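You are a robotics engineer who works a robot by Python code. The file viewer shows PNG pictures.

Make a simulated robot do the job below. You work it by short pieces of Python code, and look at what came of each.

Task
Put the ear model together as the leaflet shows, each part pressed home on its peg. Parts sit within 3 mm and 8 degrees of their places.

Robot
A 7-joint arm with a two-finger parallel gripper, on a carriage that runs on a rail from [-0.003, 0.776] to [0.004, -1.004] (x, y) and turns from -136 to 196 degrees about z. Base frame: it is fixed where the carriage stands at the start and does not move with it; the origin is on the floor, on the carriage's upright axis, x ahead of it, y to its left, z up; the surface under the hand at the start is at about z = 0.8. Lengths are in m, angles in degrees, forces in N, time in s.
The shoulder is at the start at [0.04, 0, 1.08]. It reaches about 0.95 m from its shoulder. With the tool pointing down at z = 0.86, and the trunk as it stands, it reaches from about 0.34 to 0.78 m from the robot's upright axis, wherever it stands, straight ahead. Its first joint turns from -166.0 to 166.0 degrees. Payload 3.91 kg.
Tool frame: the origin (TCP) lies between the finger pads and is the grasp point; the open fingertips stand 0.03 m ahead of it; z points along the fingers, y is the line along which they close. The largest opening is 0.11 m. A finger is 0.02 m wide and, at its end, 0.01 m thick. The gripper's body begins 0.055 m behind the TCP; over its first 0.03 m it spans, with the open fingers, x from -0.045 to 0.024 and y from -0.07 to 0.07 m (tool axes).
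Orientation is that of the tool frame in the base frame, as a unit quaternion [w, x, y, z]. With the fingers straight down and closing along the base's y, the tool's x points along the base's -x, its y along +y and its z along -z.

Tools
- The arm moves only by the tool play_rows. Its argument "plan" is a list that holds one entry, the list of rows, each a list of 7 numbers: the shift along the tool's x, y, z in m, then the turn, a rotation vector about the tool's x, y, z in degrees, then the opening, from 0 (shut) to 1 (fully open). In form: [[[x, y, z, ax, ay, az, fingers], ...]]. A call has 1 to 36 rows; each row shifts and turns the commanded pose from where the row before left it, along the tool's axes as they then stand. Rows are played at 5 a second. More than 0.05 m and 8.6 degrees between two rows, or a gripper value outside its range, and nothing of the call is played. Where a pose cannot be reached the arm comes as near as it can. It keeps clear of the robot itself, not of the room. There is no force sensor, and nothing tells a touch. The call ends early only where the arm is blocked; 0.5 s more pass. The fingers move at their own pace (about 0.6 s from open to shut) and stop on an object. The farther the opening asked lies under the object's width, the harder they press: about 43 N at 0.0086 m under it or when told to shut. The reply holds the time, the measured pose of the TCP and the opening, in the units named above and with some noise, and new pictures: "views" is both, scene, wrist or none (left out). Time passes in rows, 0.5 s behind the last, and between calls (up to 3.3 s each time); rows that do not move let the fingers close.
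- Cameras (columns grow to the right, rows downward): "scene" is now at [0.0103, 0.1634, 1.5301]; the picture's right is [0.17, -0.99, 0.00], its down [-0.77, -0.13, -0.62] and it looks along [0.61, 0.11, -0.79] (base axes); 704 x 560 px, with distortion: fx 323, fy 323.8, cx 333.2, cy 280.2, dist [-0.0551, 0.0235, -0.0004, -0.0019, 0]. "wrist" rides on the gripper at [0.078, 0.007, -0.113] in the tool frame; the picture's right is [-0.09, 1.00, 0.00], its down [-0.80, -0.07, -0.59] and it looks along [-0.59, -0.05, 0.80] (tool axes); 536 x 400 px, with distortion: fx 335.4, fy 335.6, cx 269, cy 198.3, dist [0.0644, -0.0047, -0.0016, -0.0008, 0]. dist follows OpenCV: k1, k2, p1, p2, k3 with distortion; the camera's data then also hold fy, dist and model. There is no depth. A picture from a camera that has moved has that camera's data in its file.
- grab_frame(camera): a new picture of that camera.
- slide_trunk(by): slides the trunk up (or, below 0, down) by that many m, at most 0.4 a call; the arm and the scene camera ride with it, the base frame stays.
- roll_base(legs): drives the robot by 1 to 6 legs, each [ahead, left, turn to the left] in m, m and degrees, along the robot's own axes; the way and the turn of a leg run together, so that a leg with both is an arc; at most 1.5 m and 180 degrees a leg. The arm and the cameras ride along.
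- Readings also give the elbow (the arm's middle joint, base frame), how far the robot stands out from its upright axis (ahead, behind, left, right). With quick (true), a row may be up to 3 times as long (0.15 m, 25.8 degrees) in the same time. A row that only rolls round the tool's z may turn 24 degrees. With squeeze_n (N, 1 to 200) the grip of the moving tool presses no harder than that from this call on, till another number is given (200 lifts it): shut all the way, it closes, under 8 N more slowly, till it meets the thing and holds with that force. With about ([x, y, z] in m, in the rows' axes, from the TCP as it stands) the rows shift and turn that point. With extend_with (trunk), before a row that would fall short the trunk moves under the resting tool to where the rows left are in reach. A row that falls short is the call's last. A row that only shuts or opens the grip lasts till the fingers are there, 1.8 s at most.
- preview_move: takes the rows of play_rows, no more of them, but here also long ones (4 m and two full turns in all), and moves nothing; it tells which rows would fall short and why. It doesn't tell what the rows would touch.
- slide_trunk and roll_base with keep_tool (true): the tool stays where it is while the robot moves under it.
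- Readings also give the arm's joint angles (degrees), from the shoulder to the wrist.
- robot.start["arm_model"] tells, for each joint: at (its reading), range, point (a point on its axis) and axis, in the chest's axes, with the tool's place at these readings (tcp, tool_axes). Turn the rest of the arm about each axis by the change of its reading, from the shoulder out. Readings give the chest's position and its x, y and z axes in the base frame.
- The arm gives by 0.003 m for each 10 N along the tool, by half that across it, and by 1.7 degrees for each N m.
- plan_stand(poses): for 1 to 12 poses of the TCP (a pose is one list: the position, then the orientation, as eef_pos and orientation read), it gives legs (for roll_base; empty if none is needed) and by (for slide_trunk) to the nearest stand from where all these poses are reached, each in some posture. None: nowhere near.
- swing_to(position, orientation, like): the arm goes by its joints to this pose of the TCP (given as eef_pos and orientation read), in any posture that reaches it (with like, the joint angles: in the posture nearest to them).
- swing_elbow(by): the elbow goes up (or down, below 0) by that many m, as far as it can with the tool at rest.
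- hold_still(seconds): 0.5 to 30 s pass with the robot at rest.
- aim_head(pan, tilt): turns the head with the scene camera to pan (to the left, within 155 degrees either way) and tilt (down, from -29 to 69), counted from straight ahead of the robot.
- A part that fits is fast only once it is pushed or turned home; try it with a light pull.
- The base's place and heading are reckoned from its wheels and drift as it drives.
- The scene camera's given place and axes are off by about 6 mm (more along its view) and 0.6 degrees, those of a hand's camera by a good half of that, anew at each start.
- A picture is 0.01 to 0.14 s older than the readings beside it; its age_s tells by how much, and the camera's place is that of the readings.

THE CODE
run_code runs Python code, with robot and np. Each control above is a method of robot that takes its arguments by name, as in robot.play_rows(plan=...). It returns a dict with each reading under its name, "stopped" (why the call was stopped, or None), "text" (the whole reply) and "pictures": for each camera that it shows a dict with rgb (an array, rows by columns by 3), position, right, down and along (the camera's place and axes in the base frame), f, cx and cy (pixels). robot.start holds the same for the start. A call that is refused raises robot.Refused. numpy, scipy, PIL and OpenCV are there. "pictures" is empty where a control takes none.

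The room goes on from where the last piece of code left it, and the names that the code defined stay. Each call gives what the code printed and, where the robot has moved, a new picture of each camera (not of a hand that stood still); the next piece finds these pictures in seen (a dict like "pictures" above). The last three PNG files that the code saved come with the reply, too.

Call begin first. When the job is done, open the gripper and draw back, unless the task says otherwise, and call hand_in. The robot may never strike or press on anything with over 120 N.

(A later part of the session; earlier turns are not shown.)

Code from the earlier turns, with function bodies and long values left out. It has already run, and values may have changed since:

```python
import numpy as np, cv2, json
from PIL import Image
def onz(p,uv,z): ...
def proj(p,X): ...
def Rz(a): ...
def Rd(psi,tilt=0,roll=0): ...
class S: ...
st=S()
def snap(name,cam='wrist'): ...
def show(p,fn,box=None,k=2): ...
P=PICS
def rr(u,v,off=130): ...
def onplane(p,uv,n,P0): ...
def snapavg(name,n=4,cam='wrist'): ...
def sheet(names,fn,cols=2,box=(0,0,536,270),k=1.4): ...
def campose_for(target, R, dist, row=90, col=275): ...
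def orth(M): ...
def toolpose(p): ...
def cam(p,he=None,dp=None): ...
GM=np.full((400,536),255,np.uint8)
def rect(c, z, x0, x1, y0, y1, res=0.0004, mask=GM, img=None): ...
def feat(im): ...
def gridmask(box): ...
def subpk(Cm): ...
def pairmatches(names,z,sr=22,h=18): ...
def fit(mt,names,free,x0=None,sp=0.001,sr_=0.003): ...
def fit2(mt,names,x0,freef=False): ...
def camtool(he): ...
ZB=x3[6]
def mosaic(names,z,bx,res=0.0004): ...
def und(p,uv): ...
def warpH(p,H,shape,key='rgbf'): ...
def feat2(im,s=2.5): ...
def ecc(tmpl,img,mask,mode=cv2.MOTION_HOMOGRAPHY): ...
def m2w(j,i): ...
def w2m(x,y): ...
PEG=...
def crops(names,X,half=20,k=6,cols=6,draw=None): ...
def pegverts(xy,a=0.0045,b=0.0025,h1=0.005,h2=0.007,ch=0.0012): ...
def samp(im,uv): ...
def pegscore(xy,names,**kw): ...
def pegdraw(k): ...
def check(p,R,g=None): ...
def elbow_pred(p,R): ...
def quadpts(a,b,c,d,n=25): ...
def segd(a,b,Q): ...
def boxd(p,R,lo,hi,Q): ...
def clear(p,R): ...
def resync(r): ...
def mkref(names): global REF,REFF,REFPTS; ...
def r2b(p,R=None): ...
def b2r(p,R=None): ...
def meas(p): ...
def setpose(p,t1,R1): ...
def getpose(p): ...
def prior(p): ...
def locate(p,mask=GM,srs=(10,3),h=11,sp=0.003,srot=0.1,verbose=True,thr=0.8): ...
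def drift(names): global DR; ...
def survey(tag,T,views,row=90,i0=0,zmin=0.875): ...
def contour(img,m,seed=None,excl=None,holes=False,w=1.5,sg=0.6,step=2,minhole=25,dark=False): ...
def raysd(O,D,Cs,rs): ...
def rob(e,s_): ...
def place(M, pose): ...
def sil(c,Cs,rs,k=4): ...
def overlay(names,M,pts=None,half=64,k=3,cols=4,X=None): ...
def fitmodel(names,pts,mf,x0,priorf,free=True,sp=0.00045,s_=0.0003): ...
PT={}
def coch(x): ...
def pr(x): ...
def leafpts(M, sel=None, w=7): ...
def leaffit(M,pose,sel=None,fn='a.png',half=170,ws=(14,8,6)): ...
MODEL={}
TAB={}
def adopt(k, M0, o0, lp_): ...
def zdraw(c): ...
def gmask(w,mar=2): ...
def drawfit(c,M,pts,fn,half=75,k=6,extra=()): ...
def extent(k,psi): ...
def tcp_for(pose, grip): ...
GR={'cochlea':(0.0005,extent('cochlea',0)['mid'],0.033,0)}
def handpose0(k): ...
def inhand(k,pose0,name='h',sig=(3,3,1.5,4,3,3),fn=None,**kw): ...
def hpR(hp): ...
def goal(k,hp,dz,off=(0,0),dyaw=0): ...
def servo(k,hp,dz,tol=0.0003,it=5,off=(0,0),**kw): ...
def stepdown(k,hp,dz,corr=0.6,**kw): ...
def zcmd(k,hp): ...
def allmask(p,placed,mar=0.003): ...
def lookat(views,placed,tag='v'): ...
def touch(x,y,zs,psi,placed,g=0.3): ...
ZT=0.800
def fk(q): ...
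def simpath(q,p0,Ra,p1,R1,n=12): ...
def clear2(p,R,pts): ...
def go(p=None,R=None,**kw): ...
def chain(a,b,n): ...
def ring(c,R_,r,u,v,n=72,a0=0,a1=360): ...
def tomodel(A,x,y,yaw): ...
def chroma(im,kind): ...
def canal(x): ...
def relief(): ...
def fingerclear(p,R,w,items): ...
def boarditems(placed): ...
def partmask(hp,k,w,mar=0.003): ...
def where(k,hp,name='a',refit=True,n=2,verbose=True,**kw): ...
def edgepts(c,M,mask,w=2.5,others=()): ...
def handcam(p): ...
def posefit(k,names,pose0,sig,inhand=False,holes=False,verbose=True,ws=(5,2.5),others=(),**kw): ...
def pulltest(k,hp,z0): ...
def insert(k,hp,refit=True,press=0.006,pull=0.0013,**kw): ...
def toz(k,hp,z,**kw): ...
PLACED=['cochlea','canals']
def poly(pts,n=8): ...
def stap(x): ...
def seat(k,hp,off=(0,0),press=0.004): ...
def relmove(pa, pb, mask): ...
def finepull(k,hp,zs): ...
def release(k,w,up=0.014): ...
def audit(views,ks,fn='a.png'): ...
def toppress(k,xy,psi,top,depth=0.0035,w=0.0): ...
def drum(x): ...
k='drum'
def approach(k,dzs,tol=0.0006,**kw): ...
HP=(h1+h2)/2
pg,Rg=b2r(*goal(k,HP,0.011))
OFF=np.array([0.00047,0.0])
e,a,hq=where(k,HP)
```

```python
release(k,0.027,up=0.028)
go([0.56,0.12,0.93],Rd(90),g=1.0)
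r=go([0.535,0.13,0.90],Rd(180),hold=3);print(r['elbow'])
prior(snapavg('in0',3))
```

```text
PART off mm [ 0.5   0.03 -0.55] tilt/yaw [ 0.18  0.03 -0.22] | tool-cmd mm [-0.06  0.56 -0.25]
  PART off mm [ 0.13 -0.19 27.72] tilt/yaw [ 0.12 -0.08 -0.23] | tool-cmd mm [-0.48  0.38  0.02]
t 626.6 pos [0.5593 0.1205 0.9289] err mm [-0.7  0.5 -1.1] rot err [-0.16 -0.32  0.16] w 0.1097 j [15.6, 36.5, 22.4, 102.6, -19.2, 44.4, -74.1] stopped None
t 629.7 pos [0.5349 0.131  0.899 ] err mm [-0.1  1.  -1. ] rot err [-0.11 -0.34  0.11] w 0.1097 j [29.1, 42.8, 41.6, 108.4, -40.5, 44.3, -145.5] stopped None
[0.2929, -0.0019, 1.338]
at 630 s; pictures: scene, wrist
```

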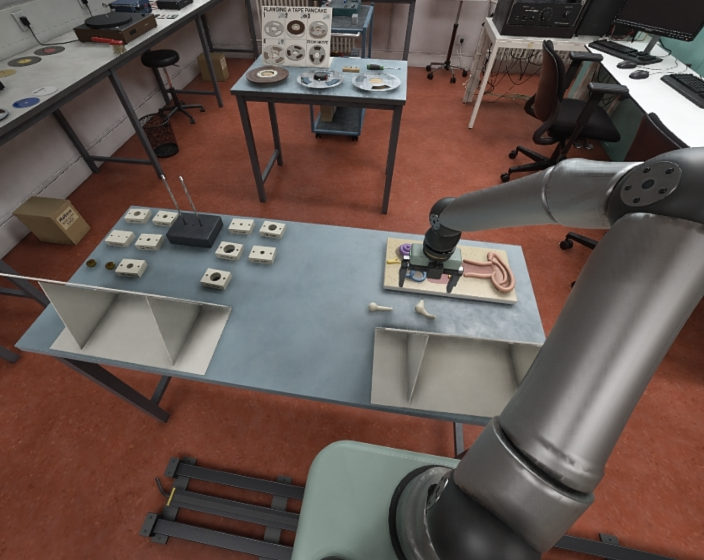

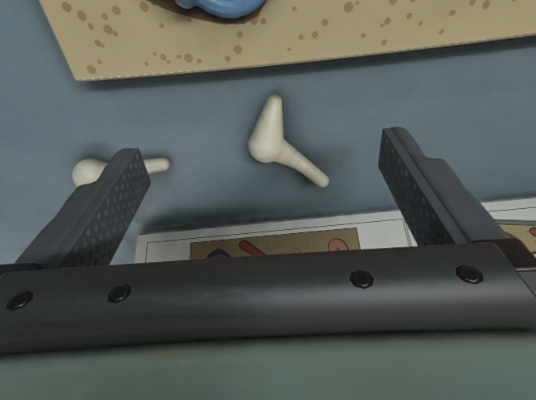

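```python
XI=onz(cam(P['in0']),[(266,147),(275,101),(323,181),(90,172),(165,164)],0.808);print(XI)
TI=np.r_[XI[:3].mean(0)[:2],0.81];TM=np.r_[XI[3:].mean(0)[:2]+[0,0.005],0.81]
_survey=survey
inc=['in0']+survey('in',TI,[(180,14,0,0.215),(180,-30,0,0.215),(135,0,0,0.215),(135,-25,0,0.215),(90,14,0,0.215),(90,-22,0,0.215),(50,10,0,0.215),(0,20,0,0.22),(-50,10,0,0.215),(-90,14,0,0.215),(-90,-22,0,0.215),(-135,0,0,0.215),(-135,-25,0,0.215)],i0=1,row=100,zmin=0.88)
Image.fromarray(crops(inc,TI,half=66,k=2,cols=5)).save('a.png')
```

```text
[[0.5089 0.1314 0.808 ]
 [0.5392 0.1231 0.808 ]
 [0.4787 0.0935 0.808 ]
 [0.4994 0.2533 0.808 ]
 [0.5016 0.2011 0.808 ]]
in1 [0.4841 0.12   0.8952] [25.5, 30.8, 31.3, 127.7, -55.2, 18.4, -128.7] [0.2484, 0.0341, 1.3899]
in2 [0.5502 0.12   0.8885] [23.2, 59.9, 41.0, 80.9, -29.9, 82.6, -157.3] [0.3631, 0.001, 1.246]
in3 [0.5093 0.1213 0.8987] [23.6, 36.5, 31.2, 113.6, -29.7, 37.8, -109.2] [0.2795, 0.0302, 1.3647]
in4 [0.536  0.0946 0.8918] [34.8, 52.6, 39.9, 93.5, -15.9, 62.6, -128.3] [0.3137, -0.0529, 1.2873]
in5 [0.5129 0.1409 0.8952] [-2.0, 35.1, 9.7, 111.6, -31.0, 40.2, -55.4] [0.2886, 0.1277, 1.369]
skip 90 -22 too close {'upper': np.float64(0.131), 'fore': np.float64(0.119), 'wrist': np.float64(0.103), 'hand': np.float64(0.025), 'camera': np.float64(0.103)} D=0.477 q=[ 29.  38.  29. 112. -11.  35. -87.]
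in7 [0.5241 0.1279 0.8967] [-0.8, 37.4, 5.9, 105.5, -15.3, 45.6, -33.5] [0.3009, 0.1174, 1.36]
in8 [0.5425 0.1121 0.8971] [-1.7, 45.2, -1.8, 91.1, 1.4, 63.9, -1.3] [0.3357, 0.1192, 1.3231]
in9 [0.518  0.099  0.8967] [-3.1, 36.9, -9.3, 106.9, 18.0, 45.1, 30.8] [0.2955, 0.119, 1.3621]
skip -90 14 too close {'upper': np.float64(0.127), 'fore': np.float64(0.131), 'wrist': np.float64(0.106), 'hand': np.float64(0.023), 'camera': np.float64(0.119)} D=0.486 q=[ -3.  36. -12. 110.  27.  43.  45.]
skip -90 -22 too close {'upper': np.float64(0.13), 'fore': np.float64(0.124), 'wrist': np.float64(0.104), 'hand': np.float64(0.025), 'camera': np.float64(0.097)} D=0.474 q=[-28.  37. -27. 113.  11.  35.  70.]
skip -135 0 too close {'upper': np.float64(0.129), 'fore': np.float64(0.129), 'wrist': np.float64(0.105), 'hand': np.float64(0.025), 'camera': np.float64(0.137)} D=0.475 q=[-17.  35. -23. 112.  28.  39.  76.]
in13 [0.5304 0.1431 0.8918] [-39.2, 53.9, -43.1, 94.2, 19.3, 63.3, 126.6] [0.3069, 0.2992, 1.2842]
at 650 s; pictures: scene, wrist, a.png
```

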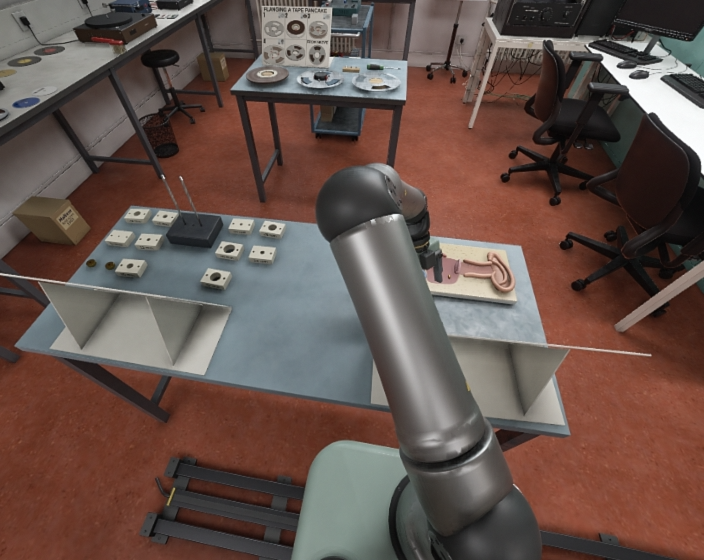

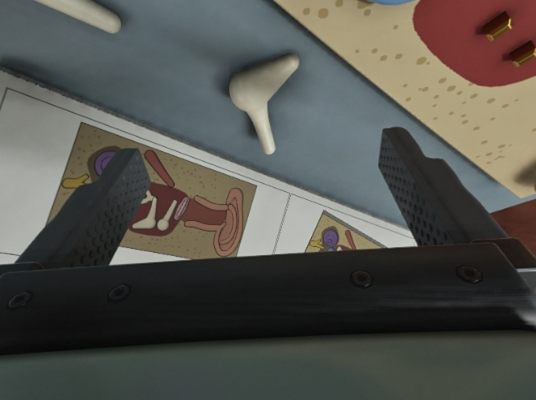

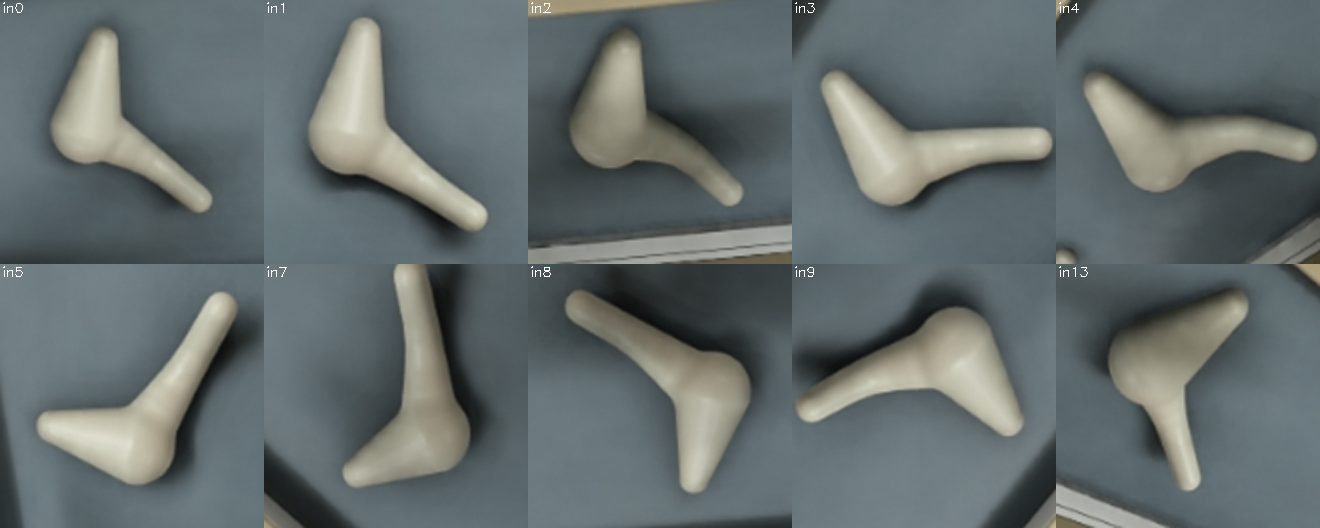

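```python
for n in inc: PT[n]=contour(P[n]['rgbf'],chroma(P[n]['rgbf'],'bone'),proj(cam(P[n]),XI[0])[0],GM,w=1.0)
def incus(x):
    b=[0,0,x[3],x[4]]
    A=[chain(b,x[5:9],20),poly([[8,x[9],x[10],x[11]],[18,x[12],x[13],x[14]],[28,x[15],x[16],x[17]],[37,x[18],x[19],x[20]],x[21:25]],9)]
    return tomodel(np.vstack(A),*x[:3])
x0=np.array([508.9,131.4,-132, 6.5,11.5, -12.5,25,4,4.3, 0.8,6,8, 1.9,6,6, 3,7,4.8, 4,10,4.2, 44.5,4.7,14,4])
sg=np.array([10,10,15, 3,1, 2,2,3,1, 1,3,2, 1,3,2, 1,4,1, 1,5,1, 3,1,6,1.])
xi,dps=fitmodel(inc,PT,incus,x0,lambda x:(x-x0)/sg);print(xi)
Mi=incus(xi)
for n,d in zip(inc,dps): P[n]['dp'][:3]+=d
Image.fromarray(overlay(inc,Mi,PT,half=64,k=2,cols=5)).save('a.png')
o0=np.array([xi[0]*1e-3,xi[1]*1e-3,ZT]);M0=(Mi[0]-o0,Mi[1])
lp_=leaffit(M0,[*PEG['incus'],-xi[2]],fn='b.png',half=160,sel=lambda X:X[:,0]<0.655);adopt('incus',M0,o0,lp_);print(PEG['incus'])
```

```text
rms mm 0.23 med 0.14 dp sd 0.2818600053457645
[ 508.7856  131.3313 -132.795     6.8111   11.8207  -12.7613   24.5816    2.9711    4.7407    0.8623    5.2413    8.8083    1.3509    3.484
    6.779     2.0933    3.8803    5.6639    3.7376    9.7691    5.1348   43.6895    5.608    15.2523    4.4676]
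leaf pose [615.2894  77.2713 132.1966   0.5656] n 152 med 0.18673238628585076
incus on table [   0.5087    0.1311    0.8    -132.1966]
[0.6155 0.0773]
at 650 s; pictures: a.png, b.png
```

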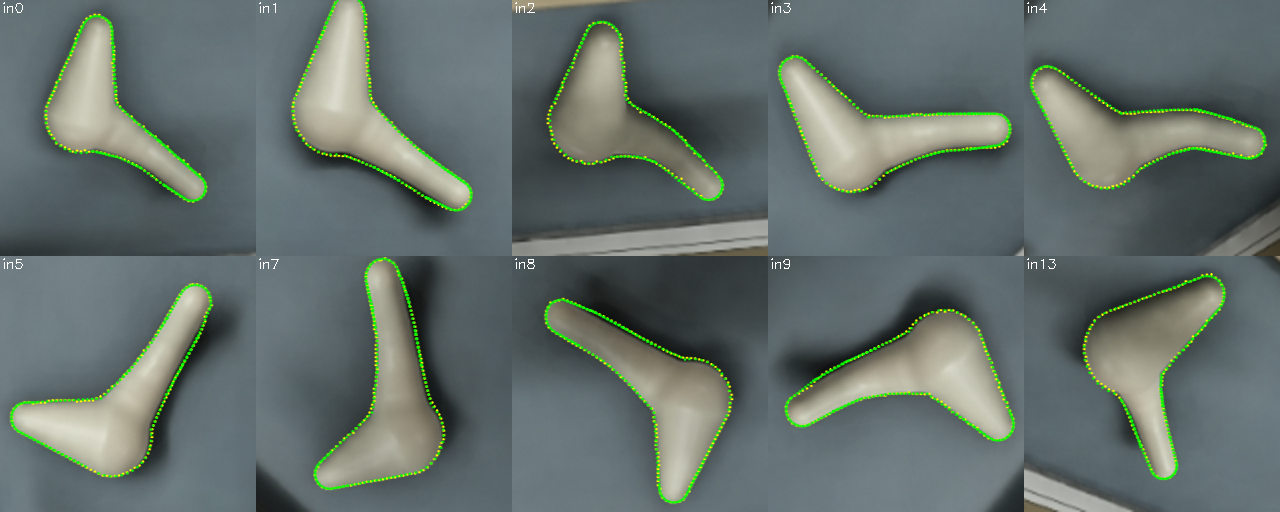

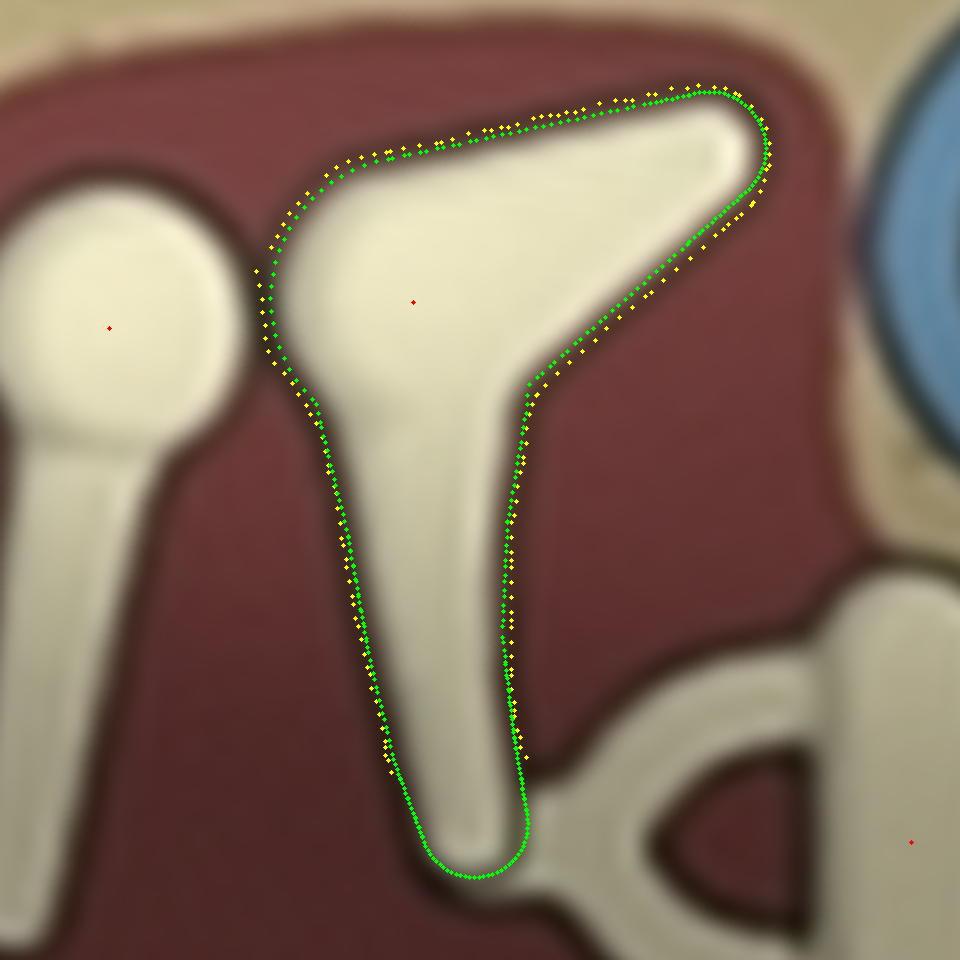

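```python
k='incus';Cs,rs=MODEL[k]
def padtouch(Cs,rs,u,v,s_,sign,zt=0.0016):
    # distance along sign*v at which each sphere meets a pad that spans s_-0.01..s_+0.01 along u
    a=Cs@u-s_;ex=np.maximum(0,np.abs(a)-0.01);ez=np.maximum(0,zt-Cs[:,2]);r2=rs**2-ex**2-ez**2
    return np.where(r2>0,sign*(Cs@v)+np.sqrt(np.maximum(r2,0)),-1),a
opts=[]
for th in range(40,72,3):
    v=Rz(th)@[1,0,0];u=Rz(th+90)@[1,0,0];best=None
    for s_ in np.arange(-0.007,0.0071,0.0001):
        d,a=padtouch(Cs,rs,u,v,s_,1);df=abs(d[:20].max()-d[20:].max())
        if best is None or df<best[0]: best=(df,s_,d.max())
    df,s_,d1=best;d2=padtouch(Cs,rs,u,v,s_,-1)[0].max();c=u*s_+v*(d1-d2)/2;w=d1+d2
    g_=np.r_[c[:2],0.0316,th-90];p,R=tcp_for(np.r_[PEG[k],ZB,0],g_);opts.append((th,g_,w))
    print(th,'shift %.1f mis %.2f w %.1f'%(s_*1e3,df*1e3,w*1e3),{n:float(x) for n,x in fingerclear(p,R,w+0.006,boarditems(PLACED)).items() if x<12 and n!='peg incus'},'table psi',round(TAB[k][3]+th-90))
```

```text
40 shift 7.0 mis 5.15 w 28.8 {'stapes': 7.4, 'canals': 10.2} table psi -182
43 shift 7.0 mis 3.91 w 27.9 {'stapes': 8.5, 'canals': 9.1} table psi -179
46 shift 7.0 mis 2.26 w 27.2 {'peg malleus': 11.2, 'stapes': 9.6, 'canals': 8.2} table psi -176
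49 shift 7.0 mis 0.62 w 26.5 {'peg malleus': 10.2, 'stapes': 10.7, 'canals': 7.6} table psi -173
52 shift 5.7 mis 0.04 w 26.7 {'peg malleus': 7.9, 'stapes': 10.4, 'canals': 7.8} table psi -170
55 shift 3.4 mis 0.03 w 27.1 {'peg malleus': 4.6, 'stapes': 9.4, 'canals': 8.7} table psi -167
58 shift 1.2 mis 0.02 w 27.4 {'peg malleus': 1.3, 'stapes': 8.5, 'canals': 9.5} table psi -164
61 shift -1.1 mis 0.02 w 27.4 {'peg malleus': 0.0, 'stapes': 7.6, 'canals': 10.4} table psi -161
64 shift -3.4 mis 0.00 w 27.2 {'peg malleus': 0.0, 'stapes': 6.7, 'canals': 11.3} table psi -158
67 shift -5.4 mis 0.02 w 27.0 {'peg malleus': 0.0, 'stapes': 6.0} table psi -155
70 shift -7.0 mis 0.37 w 26.7 {'peg malleus': 0.0, 'stapes': 5.4} table psi -152
at 650 s; pictures: none, as the robot has not moved
```

```python
th,GR[k],wI=[o for o in opts if o[0]==55][0];GR[k][2]=0.0319
p,R=b2r(*tcp_for(TAB[k],GR[k]));print(p)
go([0.57,0.13,0.92],Rd(-60),g=0.04/0.11)
go([0.57,0.13,0.92],Rd(60))
r=robot.swing_elbow(by=0.05);st.last=r
r=go([0.55,0.13,0.91],Rd(150));print(r['elbow'])
r=go(p+[0,0,0.04],R,hold=3);print(r['elbow'])
h0=approach(k,[0.02,0.0])
i0=drawfit(st.fitcams[0],place(MODEL[k],h0),PT['h'],None,half=75,k=3)
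go(g=0.031/0.11,hold=2)
go(g=0.0,hold=4,squeeze_n=20)
h1,i1=inhand(k,h0,sig=(2,2,0.4,5,1,1),ws=(8,4,2.5))
i1=drawfit(st.fitcams[0],place(MODEL[k],h1),PT['h'],None,half=75,k=3)
Image.fromarray(np.hstack([i0,i1])).save('a.png')
```

```text
[0.5123 0.1297 0.8322]
t 652.1 pos [0.5682 0.1313 0.9185] err mm [-1.8  1.3 -1.5] rot err [-0.2   0.11 -0.  ] w 0.0399 j [-14.8, 37.9, -16.4, 100.4, 14.4, 43.9, 50.5] stopped None
t 655.4 pos [0.5693 0.1297 0.9176] err mm [-0.7 -0.3 -2.4] rot err [-0.27  0.24  0.  ] w 0.0399 j [7.4, 37.6, 13.1, 100.3, -11.9, 43.6, -49.0] stopped None
t 658.8 pos [0.5486 0.1324 0.9084] err mm [-1.4  2.4 -1.6] rot err [-0.28 -0.16  0.09] w 0.0399 j [23.3, 40.6, 34.4, 105.0, -32.1, 44.2, -122.5] stopped None
[0.2968, 0.026, 1.3497]
t 660.7 pos [0.5125 0.1309 0.8712] err mm [ 0.2  1.2 -1. ] rot err [ 0.24 -0.09  0.08] w 0.0399 j [29.7, 44.3, 41.1, 112.7, -44.9, 40.2, -154.0] stopped None
[0.3006, -0.0058, 1.3333]
 dz 0.02 err mm [  0.63   1.92 -18.71] yaw 0.76 tip z 0.8404
 dz 0.02 err mm [-0.68 -0.67 -0.67] yaw 0.35 tip z 0.8223
 dz 0.02 err mm [-0.77 -0.63 -0.62] yaw 0.31 tip z 0.8222
 dz 0.02 err mm [ 0.26  0.36 -0.35] yaw 0.46 tip z 0.8219
 dz 0.0 err mm [  0.26   0.37 -20.36] yaw 0.46 tip z 0.8219
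 dz 0.0 err mm [-0.02  0.29  1.17] yaw 0.46 tip z 0.8004
 dz 0.0 err mm [-0.08 -0.3   0.56] yaw 0.32 tip z 0.8010
t 666.6 pos [0.5125 0.13   0.8321] err mm [-0.3  1.8 -1. ] rot err [-0.23 -0.03 -0.21] w 0.0309 j [26.6, 48.1, 36.8, 112.3, -49.2, 36.5, -151.1] stopped None
t 668.0 pos [0.5125 0.13   0.8321] err mm [-0.3  1.8 -1. ] rot err [-0.23 -0.03 -0.21] w 0.0257 j [26.6, 48.1, 36.8, 112.3, -49.2, 36.5, -151.1] stopped None
incus pose mm/deg [  3.66  -1.08 -31.46  36.14  -0.02   0.45] change [ 0.34  0.76 -0.13  0.82 -0.    0.4 ] n 65 med 0.15 sd [0.34 0.26 0.39 0.69 0.99 0.93]
at 668 s; pictures: scene, wrist, a.png
```

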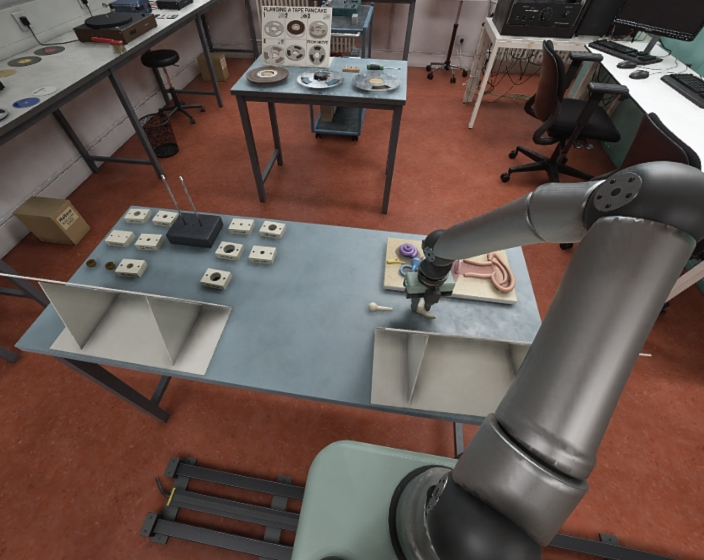

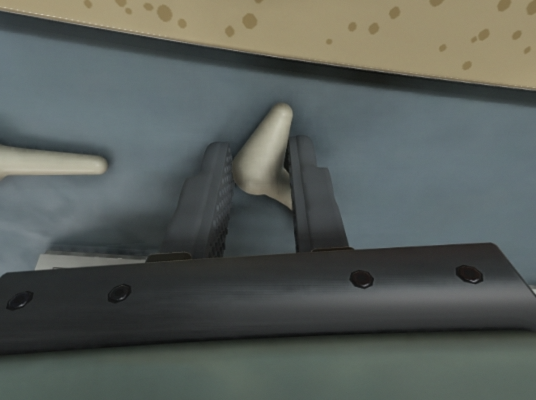

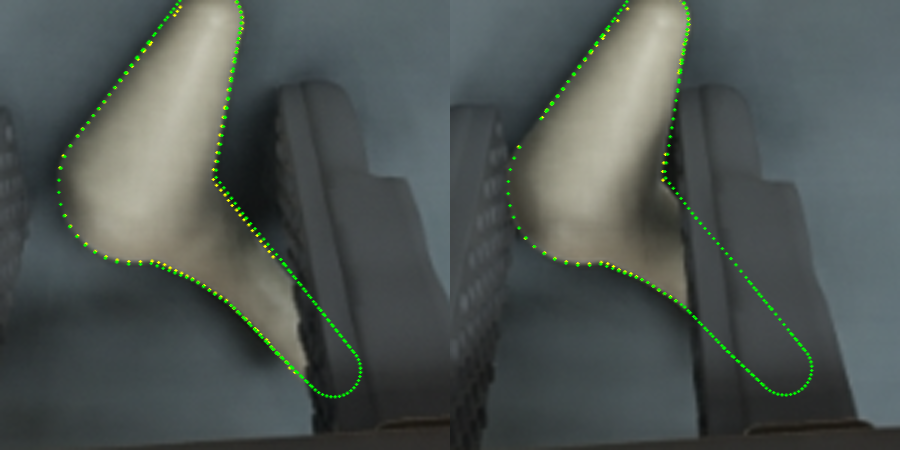

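```python
go(st.p+[0,0,0.012],step=0.004,hold=1)
go(st.p+[0.02,0,0.06],step=0.02,hold=3)
h2,i2=inhand(k,h1,sig=(1,1,0.4,3,2,2))
go([0.56,0.11,0.915],Rd(90))
go([0.60,0.09,0.915],Rd(-35),hold=2)
h3,i3=inhand(k,h1,sig=(1,1,0.4,3,2,2))
HP=(h1+h2+h3)/3;HP[4:]=0;print(HP)
pg,Rg=b2r(*goal(k,HP,0.011))
print({n:float(x) for n,x in fingerclear(*goal(k,HP,0.0004),0.033,boarditems(PLACED)).items() if x<12})
r=go(pg+[0,0,0.035],Rg,step=0.02);print(r['elbow'])
r=go(pg+[0,0,0.012],Rg,step=0.01,hold=3)
e,a,hq=where(k,HP)
i4=drawfit(st.fitcams[0],place(MODEL[k],hq),PT['a'],None,half=85,k=4)
Image.fromarray(np.hstack([i2,i4])).save('a.png')
Ms_=place(MODEL['stapes'],np.r_[PEG['stapes'],ZB,0]);Mi_=place(MODEL[k],np.r_[PEG[k],ZB,0])
print('gap to stirrup mm',(np.linalg.norm(Ms_[0][:,None]-Mi_[0][None],axis=2)-Ms_[1][:,None]-Mi_[1][None]).min()*1e3)
```

```text
t 669.1 pos [0.5135 0.1297 0.8431] err mm [ 0.7  1.5 -2. ] rot err [-0.23 -0.03 -0.21] w 0.0257 j [27.5, 46.9, 38.0, 112.5, -48.0, 37.7, -152.0] stopped None
t 670.6 pos [0.5335 0.1278 0.9037] err mm [ 0.7 -0.4 -1.4] rot err [-0.23 -0.03 -0.21] w 0.0257 j [30.8, 43.2, 43.9, 108.3, -41.8, 45.9, -157.8] stopped None
incus pose mm/deg [  3.49  -1.2  -31.59  35.86   0.21   1.5 ] change [-0.17 -0.12 -0.12 -0.28  0.22  1.05] n 53 med 0.10 sd [0.41 0.39 0.38 0.85 1.88 1.26]
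t 673.6 pos [0.5602 0.111  0.9147] err mm [ 0.2  1.  -0.3] rot err [-0.08 -0.08 -0.16] w 0.0257 j [15.4, 37.9, 20.6, 102.6, -18.5, 42.8, -75.5] stopped None
t 677.3 pos [0.6    0.0922 0.915 ] err mm [0.  2.2 0. ] rot err [-0.11  0.03  0.09] w 0.0257 j [-5.3, 41.2, -9.9, 93.6, 9.0, 46.1, 25.9] stopped None
incus pose mm/deg [  3.37  -1.21 -31.56  35.8    0.09   1.4 ] change [-0.29 -0.14 -0.09 -0.34  0.1   0.95] n 70 med 0.04 sd [0.35 0.34 0.37 0.75 1.88 1.28]
[ 0.0035 -0.0012 -0.0315 35.9345  0.      0.    ]
{'peg malleus': 5.0, 'peg incus': 10.7, 'stapes': 9.7, 'canals': 9.1}
t 678.2 pos [0.6136 0.0818 0.8981] err mm [0.3 2.1 0.2] rot err [-0.04  0.25  0.07] w 0.0257 j [-4.0, 44.5, -9.8, 90.3, 9.5, 46.1, 25.6] stopped None
[0.3326, 0.1262, 1.327]
t 679.4 pos [0.6125 0.0805 0.8755] err mm [-0.8  0.8  0.6] rot err [-0.04  0.25  0.07] w 0.0257 j [-3.8, 46.6, -9.4, 90.7, 9.9, 43.7, 25.3] stopped None
incus pose mm/deg [  3.57  -1.11 -31.73  36.08   0.04   0.49] change [ 0.06  0.06 -0.2   0.14  0.04  0.49] n 70 med 0.08 sd [0.33 0.25 0.45 0.63 0.98 0.87]
loc n 30 inl 29 med px 0.10 vs prior mm [-0.24 -0.16  0.57] deg [-0.03  0.    0.01] sd [0.07 0.06 0.1 ]
  PART off mm [-0.97  0.92 22.91] tilt/yaw [0.25 0.52 0.24] | tool-cmd mm [-0.98  0.94  0.11]
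gap to stirrup mm -0.09553834520063723
at 679 s; pictures: scene, wrist, a.png
```

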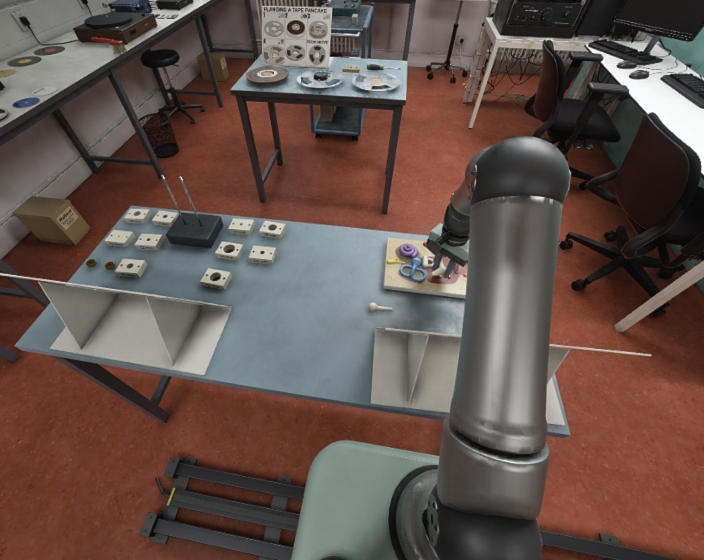

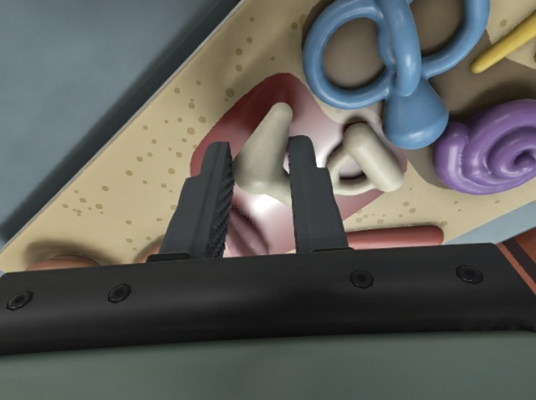

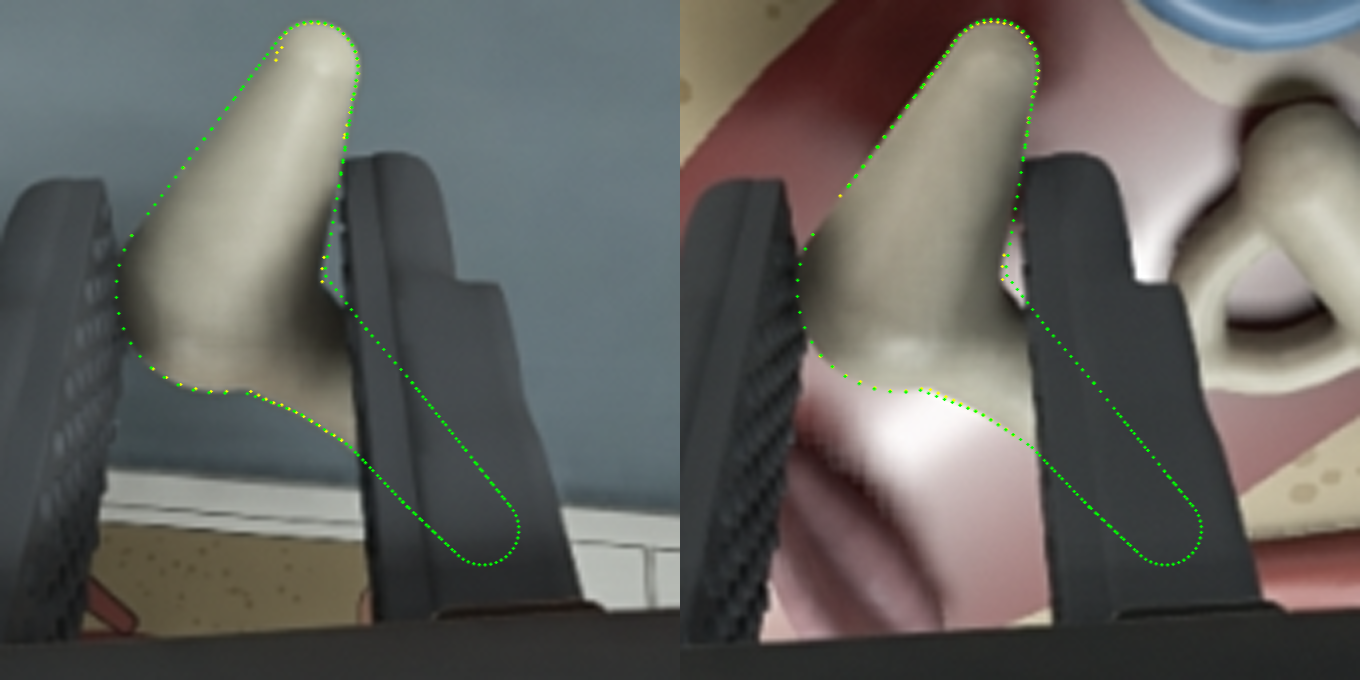

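```python
HP[5]=0.6;OFF=np.array([0.0002,0.0002])
servo(k,HP,0.022,tol=0.0006,it=3,off=OFF)
go(st.p-[0,0,0.011],step=0.005,hold=3)
e=seat(k,HP,OFF)
```

```text
loc n 30 inl 29 med px 0.11 vs prior mm [-0.22 -0.16  0.57] deg [-0.02  0.01  0.  ] sd [0.07 0.06 0.1 ]
  PART off mm [-1.05  0.91 23.11] tilt/yaw [0.29 0.64 0.09] | tool-cmd mm [-0.96  0.94  0.12]
  PART off mm [ 0.11  0.02 22.06] tilt/yaw [-0.11  0.06  0.1 ] | tool-cmd mm [-0.84  0.71  0.01]
t 681.4 pos [0.6132 0.0792 0.8621] err mm [-0.9 -0.  -0.8] rot err [-0.07  0.28  0.3 ] w 0.0258 j [-3.9, 47.7, -9.4, 90.9, 9.9, 41.7, 25.4] stopped None
loc n 29 inl 28 med px 0.09 vs prior mm [ 0.14 -0.24  0.52] deg [-0.02 -0.01 -0.11] sd [0.05 0.06 0.1 ]
  PART off mm [ 0.07  0.13 10.81] tilt/yaw [-0.11  0.03  0.11] | tool-cmd mm [-0.89  0.82 -0.25]
  PART off mm [ 0.07  0.14 10.83] tilt/yaw [-0.11  0.03  0.1 ] | tool-cmd mm [-0.89  0.83 -0.23]
  PART off mm [ 1.29 -0.28  8.16] tilt/yaw [-0.13  0.04  0.1 ] | tool-cmd mm [ 0.26  0.39 -0.89]
  PART off mm [ 1.27 -0.15  6.53] tilt/yaw [-0.09  0.06  0.12] | tool-cmd mm [ 0.8   0.26 -0.52]
  PART off mm [0.24 0.1  5.48] tilt/yaw [-0.07  0.02  0.13] | tool-cmd mm [0.28 0.32 0.43]
  PART off mm [0.18 0.11 3.89] tilt/yaw [-0.1  -0.17  0.14] | tool-cmd mm [0.14 0.29 0.82]
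  PART off mm [0.21 0.09 1.47] tilt/yaw [-0.1   0.05  0.12] | tool-cmd mm [0.28 0.23 0.42]
cmd z   0.3  PART off mm [0.45 0.31 0.48] tilt/yaw [ 0.22 -0.09  0.07] | tool-cmd mm [0.44 0.28 0.19]
cmd z  -0.5  PART off mm [0.45 0.31 0.51] tilt/yaw [ 0.13 -0.08  0.05] | tool-cmd mm [0.45 0.33 1.02]
cmd z  -2.0  PART off mm [0.46 0.26 0.43] tilt/yaw [ 0.04 -0.14  0.04] | tool-cmd mm [0.43 0.33 2.43]
cmd z  -4.0  PART off mm [0.45 0.27 0.43] tilt/yaw [ 0.01 -0.13  0.05] | tool-cmd mm [0.42 0.36 4.43]
cmd z  -2.0  PART off mm [0.45 0.28 0.44] tilt/yaw [-0.02 -0.11  0.04] | tool-cmd mm [0.44 0.38 2.44]
cmd z  -1.0  PART off mm [0.46 0.26 0.43] tilt/yaw [-0.01 -0.12  0.03] | tool-cmd mm [0.44 0.36 1.43]
at 691 s; pictures: scene, wrist
```

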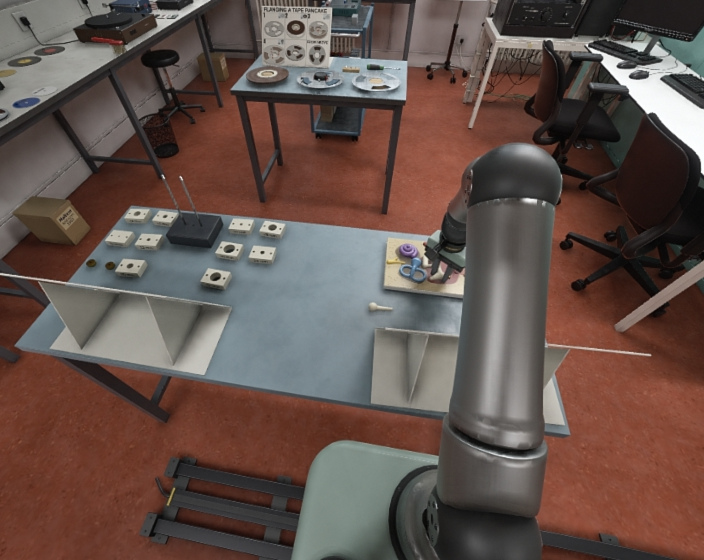

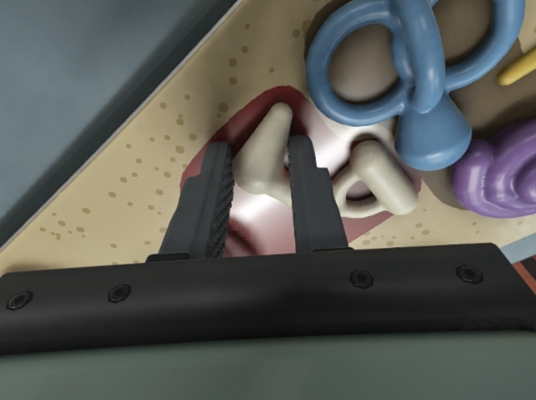

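```python
ok=finepull(k,HP,(-0.0002,0.0003,0.0007,0.0,-0.003,-0.0003))
e,a,hq=where(k,HP)
```

```text
cmd z  -0.2  PART off mm [0.45 0.26 0.44] tilt/yaw [-0.02 -0.15  0.03] | tool-cmd mm [0.42 0.36 0.63]
      fine shift mm [ 0.003 -0.012 -0.019]
cmd z   0.3  PART off mm [0.45 0.27 0.44] tilt/yaw [-0.03 -0.15  0.03] | tool-cmd mm [0.41 0.37 0.14]
      fine shift mm [ 0.001 -0.014 -0.024]
cmd z   0.7  PART off mm [0.45 0.26 0.45] tilt/yaw [-0.03 -0.16  0.03] | tool-cmd mm [ 0.41  0.37 -0.26]
      fine shift mm [-0.001 -0.014 -0.03 ]
cmd z   0.0  PART off mm [0.45 0.25 0.43] tilt/yaw [-0.04 -0.17  0.03] | tool-cmd mm [0.4  0.36 0.43]
      fine shift mm [ 0.002 -0.017 -0.029]
cmd z  -3.0  PART off mm [0.44 0.29 0.51] tilt/yaw [ 0.01 -0.12  0.02] | tool-cmd mm [0.42 0.38 3.51]
      fine shift mm [ 0.001 -0.015 -0.023]
cmd z  -0.3  PART off mm [0.45 0.28 0.5 ] tilt/yaw [ 0.   -0.12  0.03] | tool-cmd mm [0.43 0.37 0.79]
      fine shift mm [ 0.002 -0.02  -0.029]
incus pose mm/deg [  3.58  -1.14 -31.74  36.15   0.03   1.14] change [ 0.07  0.03 -0.21  0.21  0.03  0.54] n 73 med 0.09 sd [0.33 0.25 0.45 0.64 0.98 0.87]
loc n 23 inl 22 med px 0.14 vs prior mm [ 0.92 -1.05  0.79] deg [-0.03 -0.04 -0.04] sd [0.05 0.06 0.13]
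  PART off mm [0.52 0.26 0.27] tilt/yaw [0.34 0.3  0.24] | tool-cmd mm [0.43 0.37 0.77]
at 697 s; pictures: scene, wrist
```

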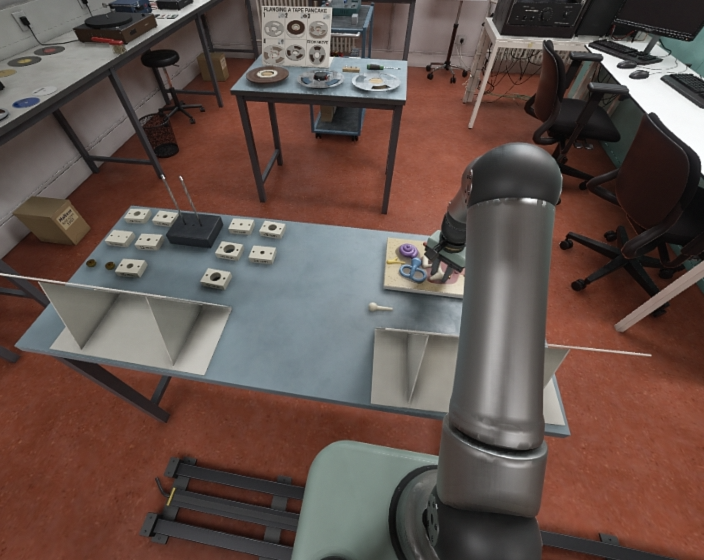

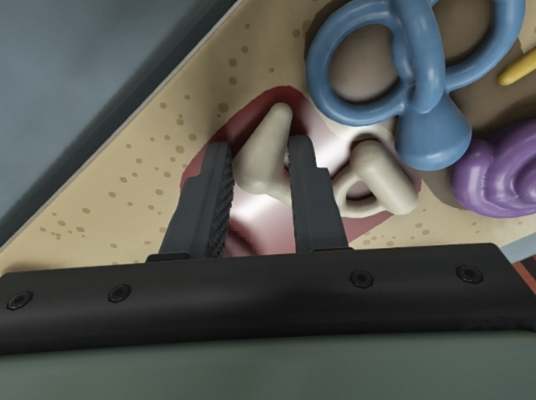

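```python
release(k,0.034,up=0.022)
go([0.56,0.2,0.93],Rd(-35),g=1.0)
ma=survey('ma',TM,[(0,20,0,0.22),(50,12,0,0.215),(90,14,0,0.215),(120,-15,0,0.215),(135,0,0,0.215),(180,14,0,0.215),(180,0,0,0.21),(180,-30,0,0.215),(140,-30,0,0.215)],i0=0,row=100,zmin=0.88)
go([0.56,0.23,0.93],Rd(60));go([0.56,0.25,0.93],Rd(-60))
ma+=survey('ma',TM,[(-60,12,0,0.215),(-90,5,0,0.215),(-125,-20,0,0.215),(-135,5,0,0.215)],i0=10,row=100,zmin=0.88)
Image.fromarray(crops(ma,TM,half=66,k=2,cols=5)).save('a.png')
```

```text
PART off mm [-0.64  0.38 -0.15] tilt/yaw [ 0.02 -0.15 -0.02] | tool-cmd mm [-0.67  0.46  0.15]
  PART off mm [-0.46 -0.08 21.14] tilt/yaw [ 0.05 -0.09 -0.01] | tool-cmd mm [-0.46 -0.01 -0.56]
t 703.1 pos [0.5592 0.2008 0.93  ] err mm [-0.8  0.8  0. ] rot err [ 0.01 -0.36  0.09] w 0.1096 j [-17.6, 35.5, -9.9, 101.3, 8.3, 43.7, 37.8] stopped None
ma0 [0.5341 0.2283 0.8971] [-11.4, 45.5, 1.0, 90.3, 3.7, 63.9, 9.5] [0.3324, 0.1714, 1.3211]
ma1 [0.5176 0.2464 0.896 ] [-13.3, 40.1, 7.6, 100.5, -14.6, 51.1, -20.8] [0.3072, 0.178, 1.3485]
ma2 [0.5045 0.2571 0.8952] [-13.5, 37.9, 12.4, 106.6, -29.3, 45.8, -44.6] [0.2934, 0.1813, 1.3602]
ma3 [0.5137 0.2173 0.8965] [21.5, 43.9, 37.9, 106.4, -16.4, 43.7, -98.9] [0.3123, 0.0279, 1.333]
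ma4 [0.5009 0.2375 0.8987] [9.2, 37.7, 31.4, 111.7, -30.5, 39.1, -94.2] [0.2971, 0.091, 1.3628]
ma5 [0.4757 0.2362 0.8952] [6.4, 31.2, 28.8, 125.6, -57.2, 22.2, -110.5] [0.2663, 0.1046, 1.3892]
ma6 [0.4953 0.2363 0.894 ] [16.5, 41.0, 40.8, 113.0, -40.6, 41.1, -131.0] [0.3057, 0.0585, 1.3499]
ma7 [0.5418 0.2362 0.8885] [13.1, 61.2, 42.8, 79.8, -26.6, 81.3, -147.4] [0.3808, 0.0564, 1.2382]
ma8 [0.5347 0.2087 0.8885] [23.4, 55.8, 40.9, 90.7, -12.1, 64.1, -124.1] [0.3538, 0.003, 1.2699]
t 722.8 pos [0.5593 0.2306 0.9286] err mm [-0.7  0.6 -1.4] rot err [ 0.16 -0.04  0.1 ] w 0.1096 j [-5.2, 36.4, 10.7, 99.7, -9.0, 44.5, -40.4] stopped None
t 726.2 pos [0.5595 0.2509 0.9281] err mm [-0.5  0.9 -1.9] rot err [ 0.06  0.1  -0.  ] w 0.1096 j [-29.8, 38.4, -19.6, 98.5, 16.7, 46.1, 61.9] stopped None
ma10 [0.508  0.2113 0.896 ] [-16.9, 36.4, -11.3, 109.0, 26.3, 43.0, 46.3] [0.2872, 0.1802, 1.3636]
skip -90 5 too close {'upper': np.float64(0.131), 'fore': np.float64(0.131), 'wrist': np.float64(0.108), 'hand': np.float64(0.024), 'camera': np.float64(0.118)} D=0.484 q=[-20.  36. -14. 110.  28.  41.  55.]
ma12 [0.5127 0.2567 0.8945] [-50.4, 50.9, -40.9, 96.2, 21.2, 59.9, 127.9] [0.2607, 0.3361, 1.2994]
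ma13 [0.4898 0.2271 0.898 ] [-40.8, 35.6, -32.8, 117.3, 39.6, 33.8, 114.3] [0.2391, 0.2554, 1.3705]
at 732 s; pictures: scene, wrist, a.png
```

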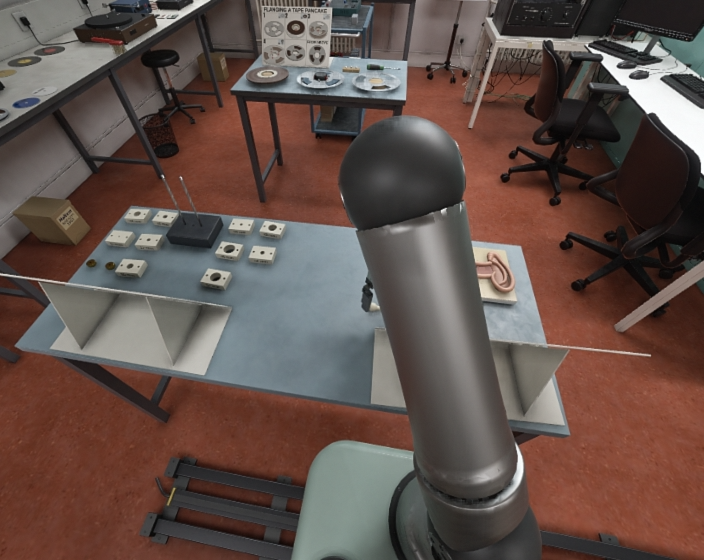

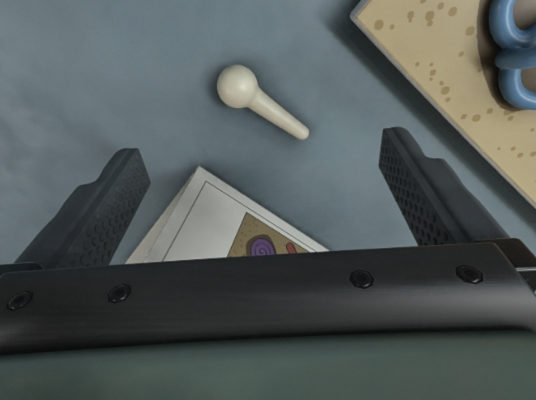

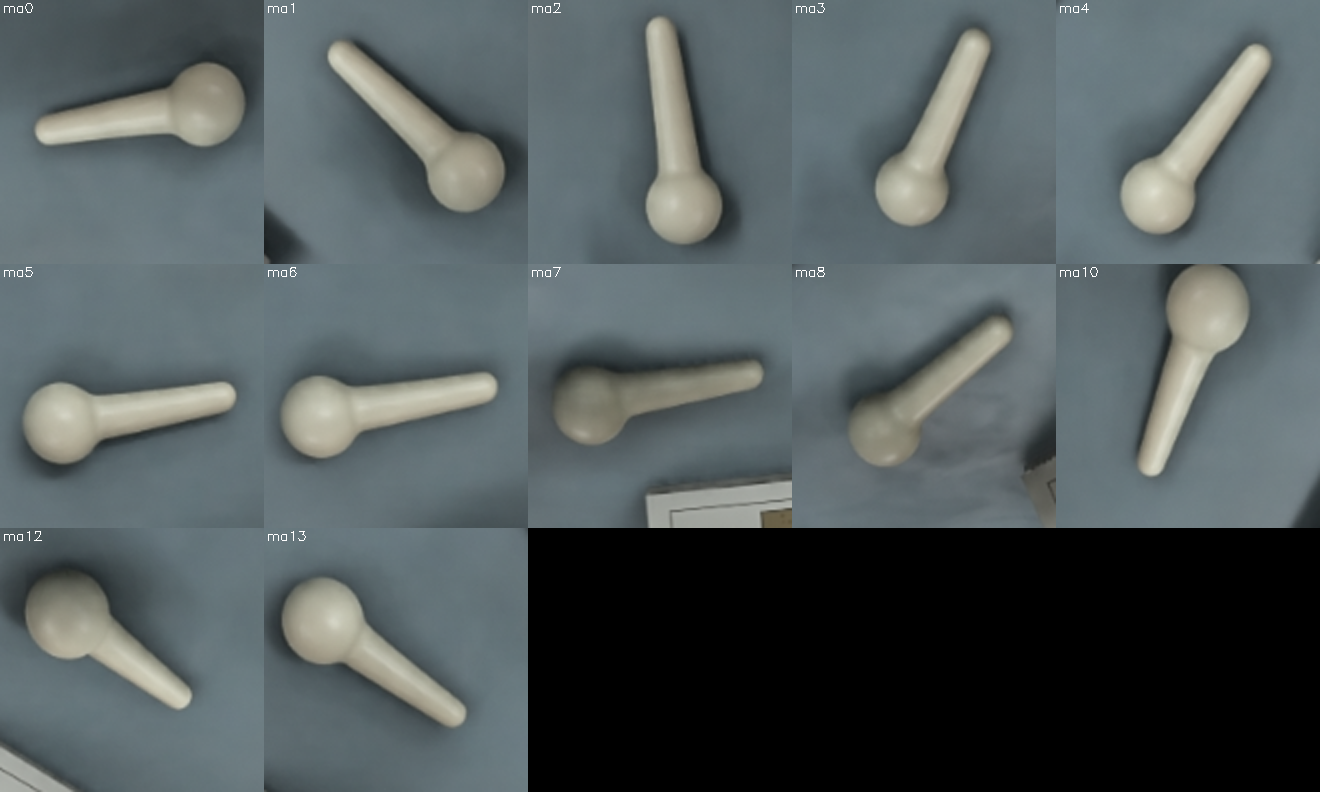

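```python
for n in ma: PT[n]=contour(P[n]['rgbf'],chroma(P[n]['rgbf'],'bone'),proj(cam(P[n]),XI[3])[0],GM,w=1.0)
def mall(x):
    A=[[[0,0,x[3],x[4]]],poly([[8,x[5],x[6],x[7]],[20,x[8],x[9],x[10]],[35,x[11],x[12],x[13]],[x[14],0,x[15],x[16]]],14)]
    return tomodel(np.vstack(A),*x[:3])
x0=np.array([499.4,253.3,-87.5, 7,12, 0,5,7, 0,4,6, 0,3.5,5.2, 50,3,4.6])
sg=np.array([10,10,15, 3,1, 1,3,1, 1,3,1, 1,3,1, 4,3,1.])
xm,dps=fitmodel(ma,PT,mall,x0,lambda x:(x-x0)/sg);print(xm)
Mm=mall(xm)
for n,d in zip(ma,dps): P[n]['dp'][:3]+=d
Image.fromarray(overlay(ma,Mm,PT,half=64,k=2,cols=5)).save('a.png')
o0=np.array([xm[0]*1e-3,xm[1]*1e-3,ZT]);M0=(Mm[0]-o0,Mm[1]);k='malleus'
lp_=leaffit(M0,[*PEG[k],-9-xm[2]],fn='b.png',half=170);adopt(k,M0,o0,lp_);print(PEG[k],'axis',lp_[2]+xm[2])
Cs,rs=MODEL[k];ax=lp_[2]+xm[2];it=boarditems(PLACED);it.pop('peg malleus')
print('lengthwise')
for dth in (-6,-3,0,3,6):
    for s_ in (-0.004,0,0.004):
        th=ax+dth;v=Rz(th)@[1,0,0];u=Rz(th+90)@[1,0,0];a1=Cs[0]@u;a2=Cs[-1]@u;sc_=(a1+a2)/2+s_
        d1=padtouch(Cs,rs,u,v,sc_,1)[0].max();d2=padtouch(Cs,rs,u,v,sc_,-1)[0].max();c=u*sc_+v*(d1-d2)/2
        p,R=tcp_for(np.r_[PEG[k],ZB,0],np.r_[c[:2],0.0312,th-90])
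        print(dth,s_,'w %.1f'%((d1+d2)*1e3),'on pad',np.round([(a1-sc_)*1e3,(a2-sc_)*1e3],1),{n:float(x) for n,x in fingerclear(p,R,d1+d2+0.005,it).items() if x<8})
print('across the head')
for th in range(30,151,10):
    for s_ in (-0.006,0,0.006):
        v=Rz(th)@[1,0,0];u=Rz(th+90)@[1,0,0];d1=padtouch(Cs,rs,u,v,s_,1)[0].max();d2=padtouch(Cs,rs,u,v,s_,-1)[0].max();c=u*s_+v*(d1-d2)/2
        p,R=tcp_for(np.r_[PEG[k],ZB,0],np.r_[c[:2],0.033,th-90]);cl=fingerclear(p,R,d1+d2+0.003,it)
        if min(cl.values())>-1: print(th,s_,'w %.1f'%((d1+d2)*1e3),{n:float(x) for n,x in cl.items() if x<8})
```

```text
rms mm 0.22 med 0.10 dp sd 0.34750846472146973
[494.598  255.1249 -86.3869   6.8839  11.8043  -0.3254   4.6792   7.2353  -0.4745   3.8385   6.0358  -0.4078   3.081    5.3441  48.8828   2.7754
   4.5161]
leaf pose [617.3541  52.2812  76.345    0.7277] n 159 med 0.14408223281682064
malleus on table [  0.4944   0.2547   0.8    -76.345 ]
[0.6177 0.052 ] axis -10.041867777130179
lengthwise
-6 -0.004 w 64.9 on pad [1.4 6.6] {'incus': 4.0, 'drum': -6.2}
-6 0 w 64.9 on pad [-2.6  2.6] {'incus': 0.3, 'drum': -2.2}
-6 0.004 w 64.9 on pad [-6.6 -1.4] {'incus': -3.1, 'drum': 1.7}
-3 -0.004 w 65.1 on pad [2.7 5.3] {'incus': 6.1, 'drum': -4.5}
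-3 0 w 65.1 on pad [-1.3  1.3] {'incus': 2.4, 'drum': -0.5}
-3 0.004 w 65.1 on pad [-5.3 -2.7] {'incus': -0.9, 'drum': 3.4}
0 -0.004 w 65.2 on pad [4. 4.] {'drum': -2.8}
0 0 w 65.2 on pad [-0.  0.] {'incus': 4.5, 'drum': 1.1}
0 0.004 w 65.2 on pad [-4. -4.] {'relief': 7.2, 'incus': 1.1, 'drum': 5.1}
3 -0.004 w 65.1 on pad [5.3 2.7] {'drum': -1.1}
3 0 w 65.1 on pad [ 1.3 -1.3] {'incus': 6.5, 'drum': 2.9}
3 0.004 w 65.1 on pad [-2.7 -5.3] {'relief': 6.8, 'incus': 3.2, 'drum': 6.8}
6 -0.004 w 64.9 on pad [6.6 1.4] {'drum': 0.7}
6 0 w 64.9 on pad [ 2.6 -2.6] {'drum': 4.6}
6 0.004 w 64.9 on pad [-1.4 -6.6] {'relief': 6.9, 'incus': 5.1}
across the head
30 -0.006 w 39.2 {'incus': -0.3}
at 732 s; pictures: a.png, b.png
```

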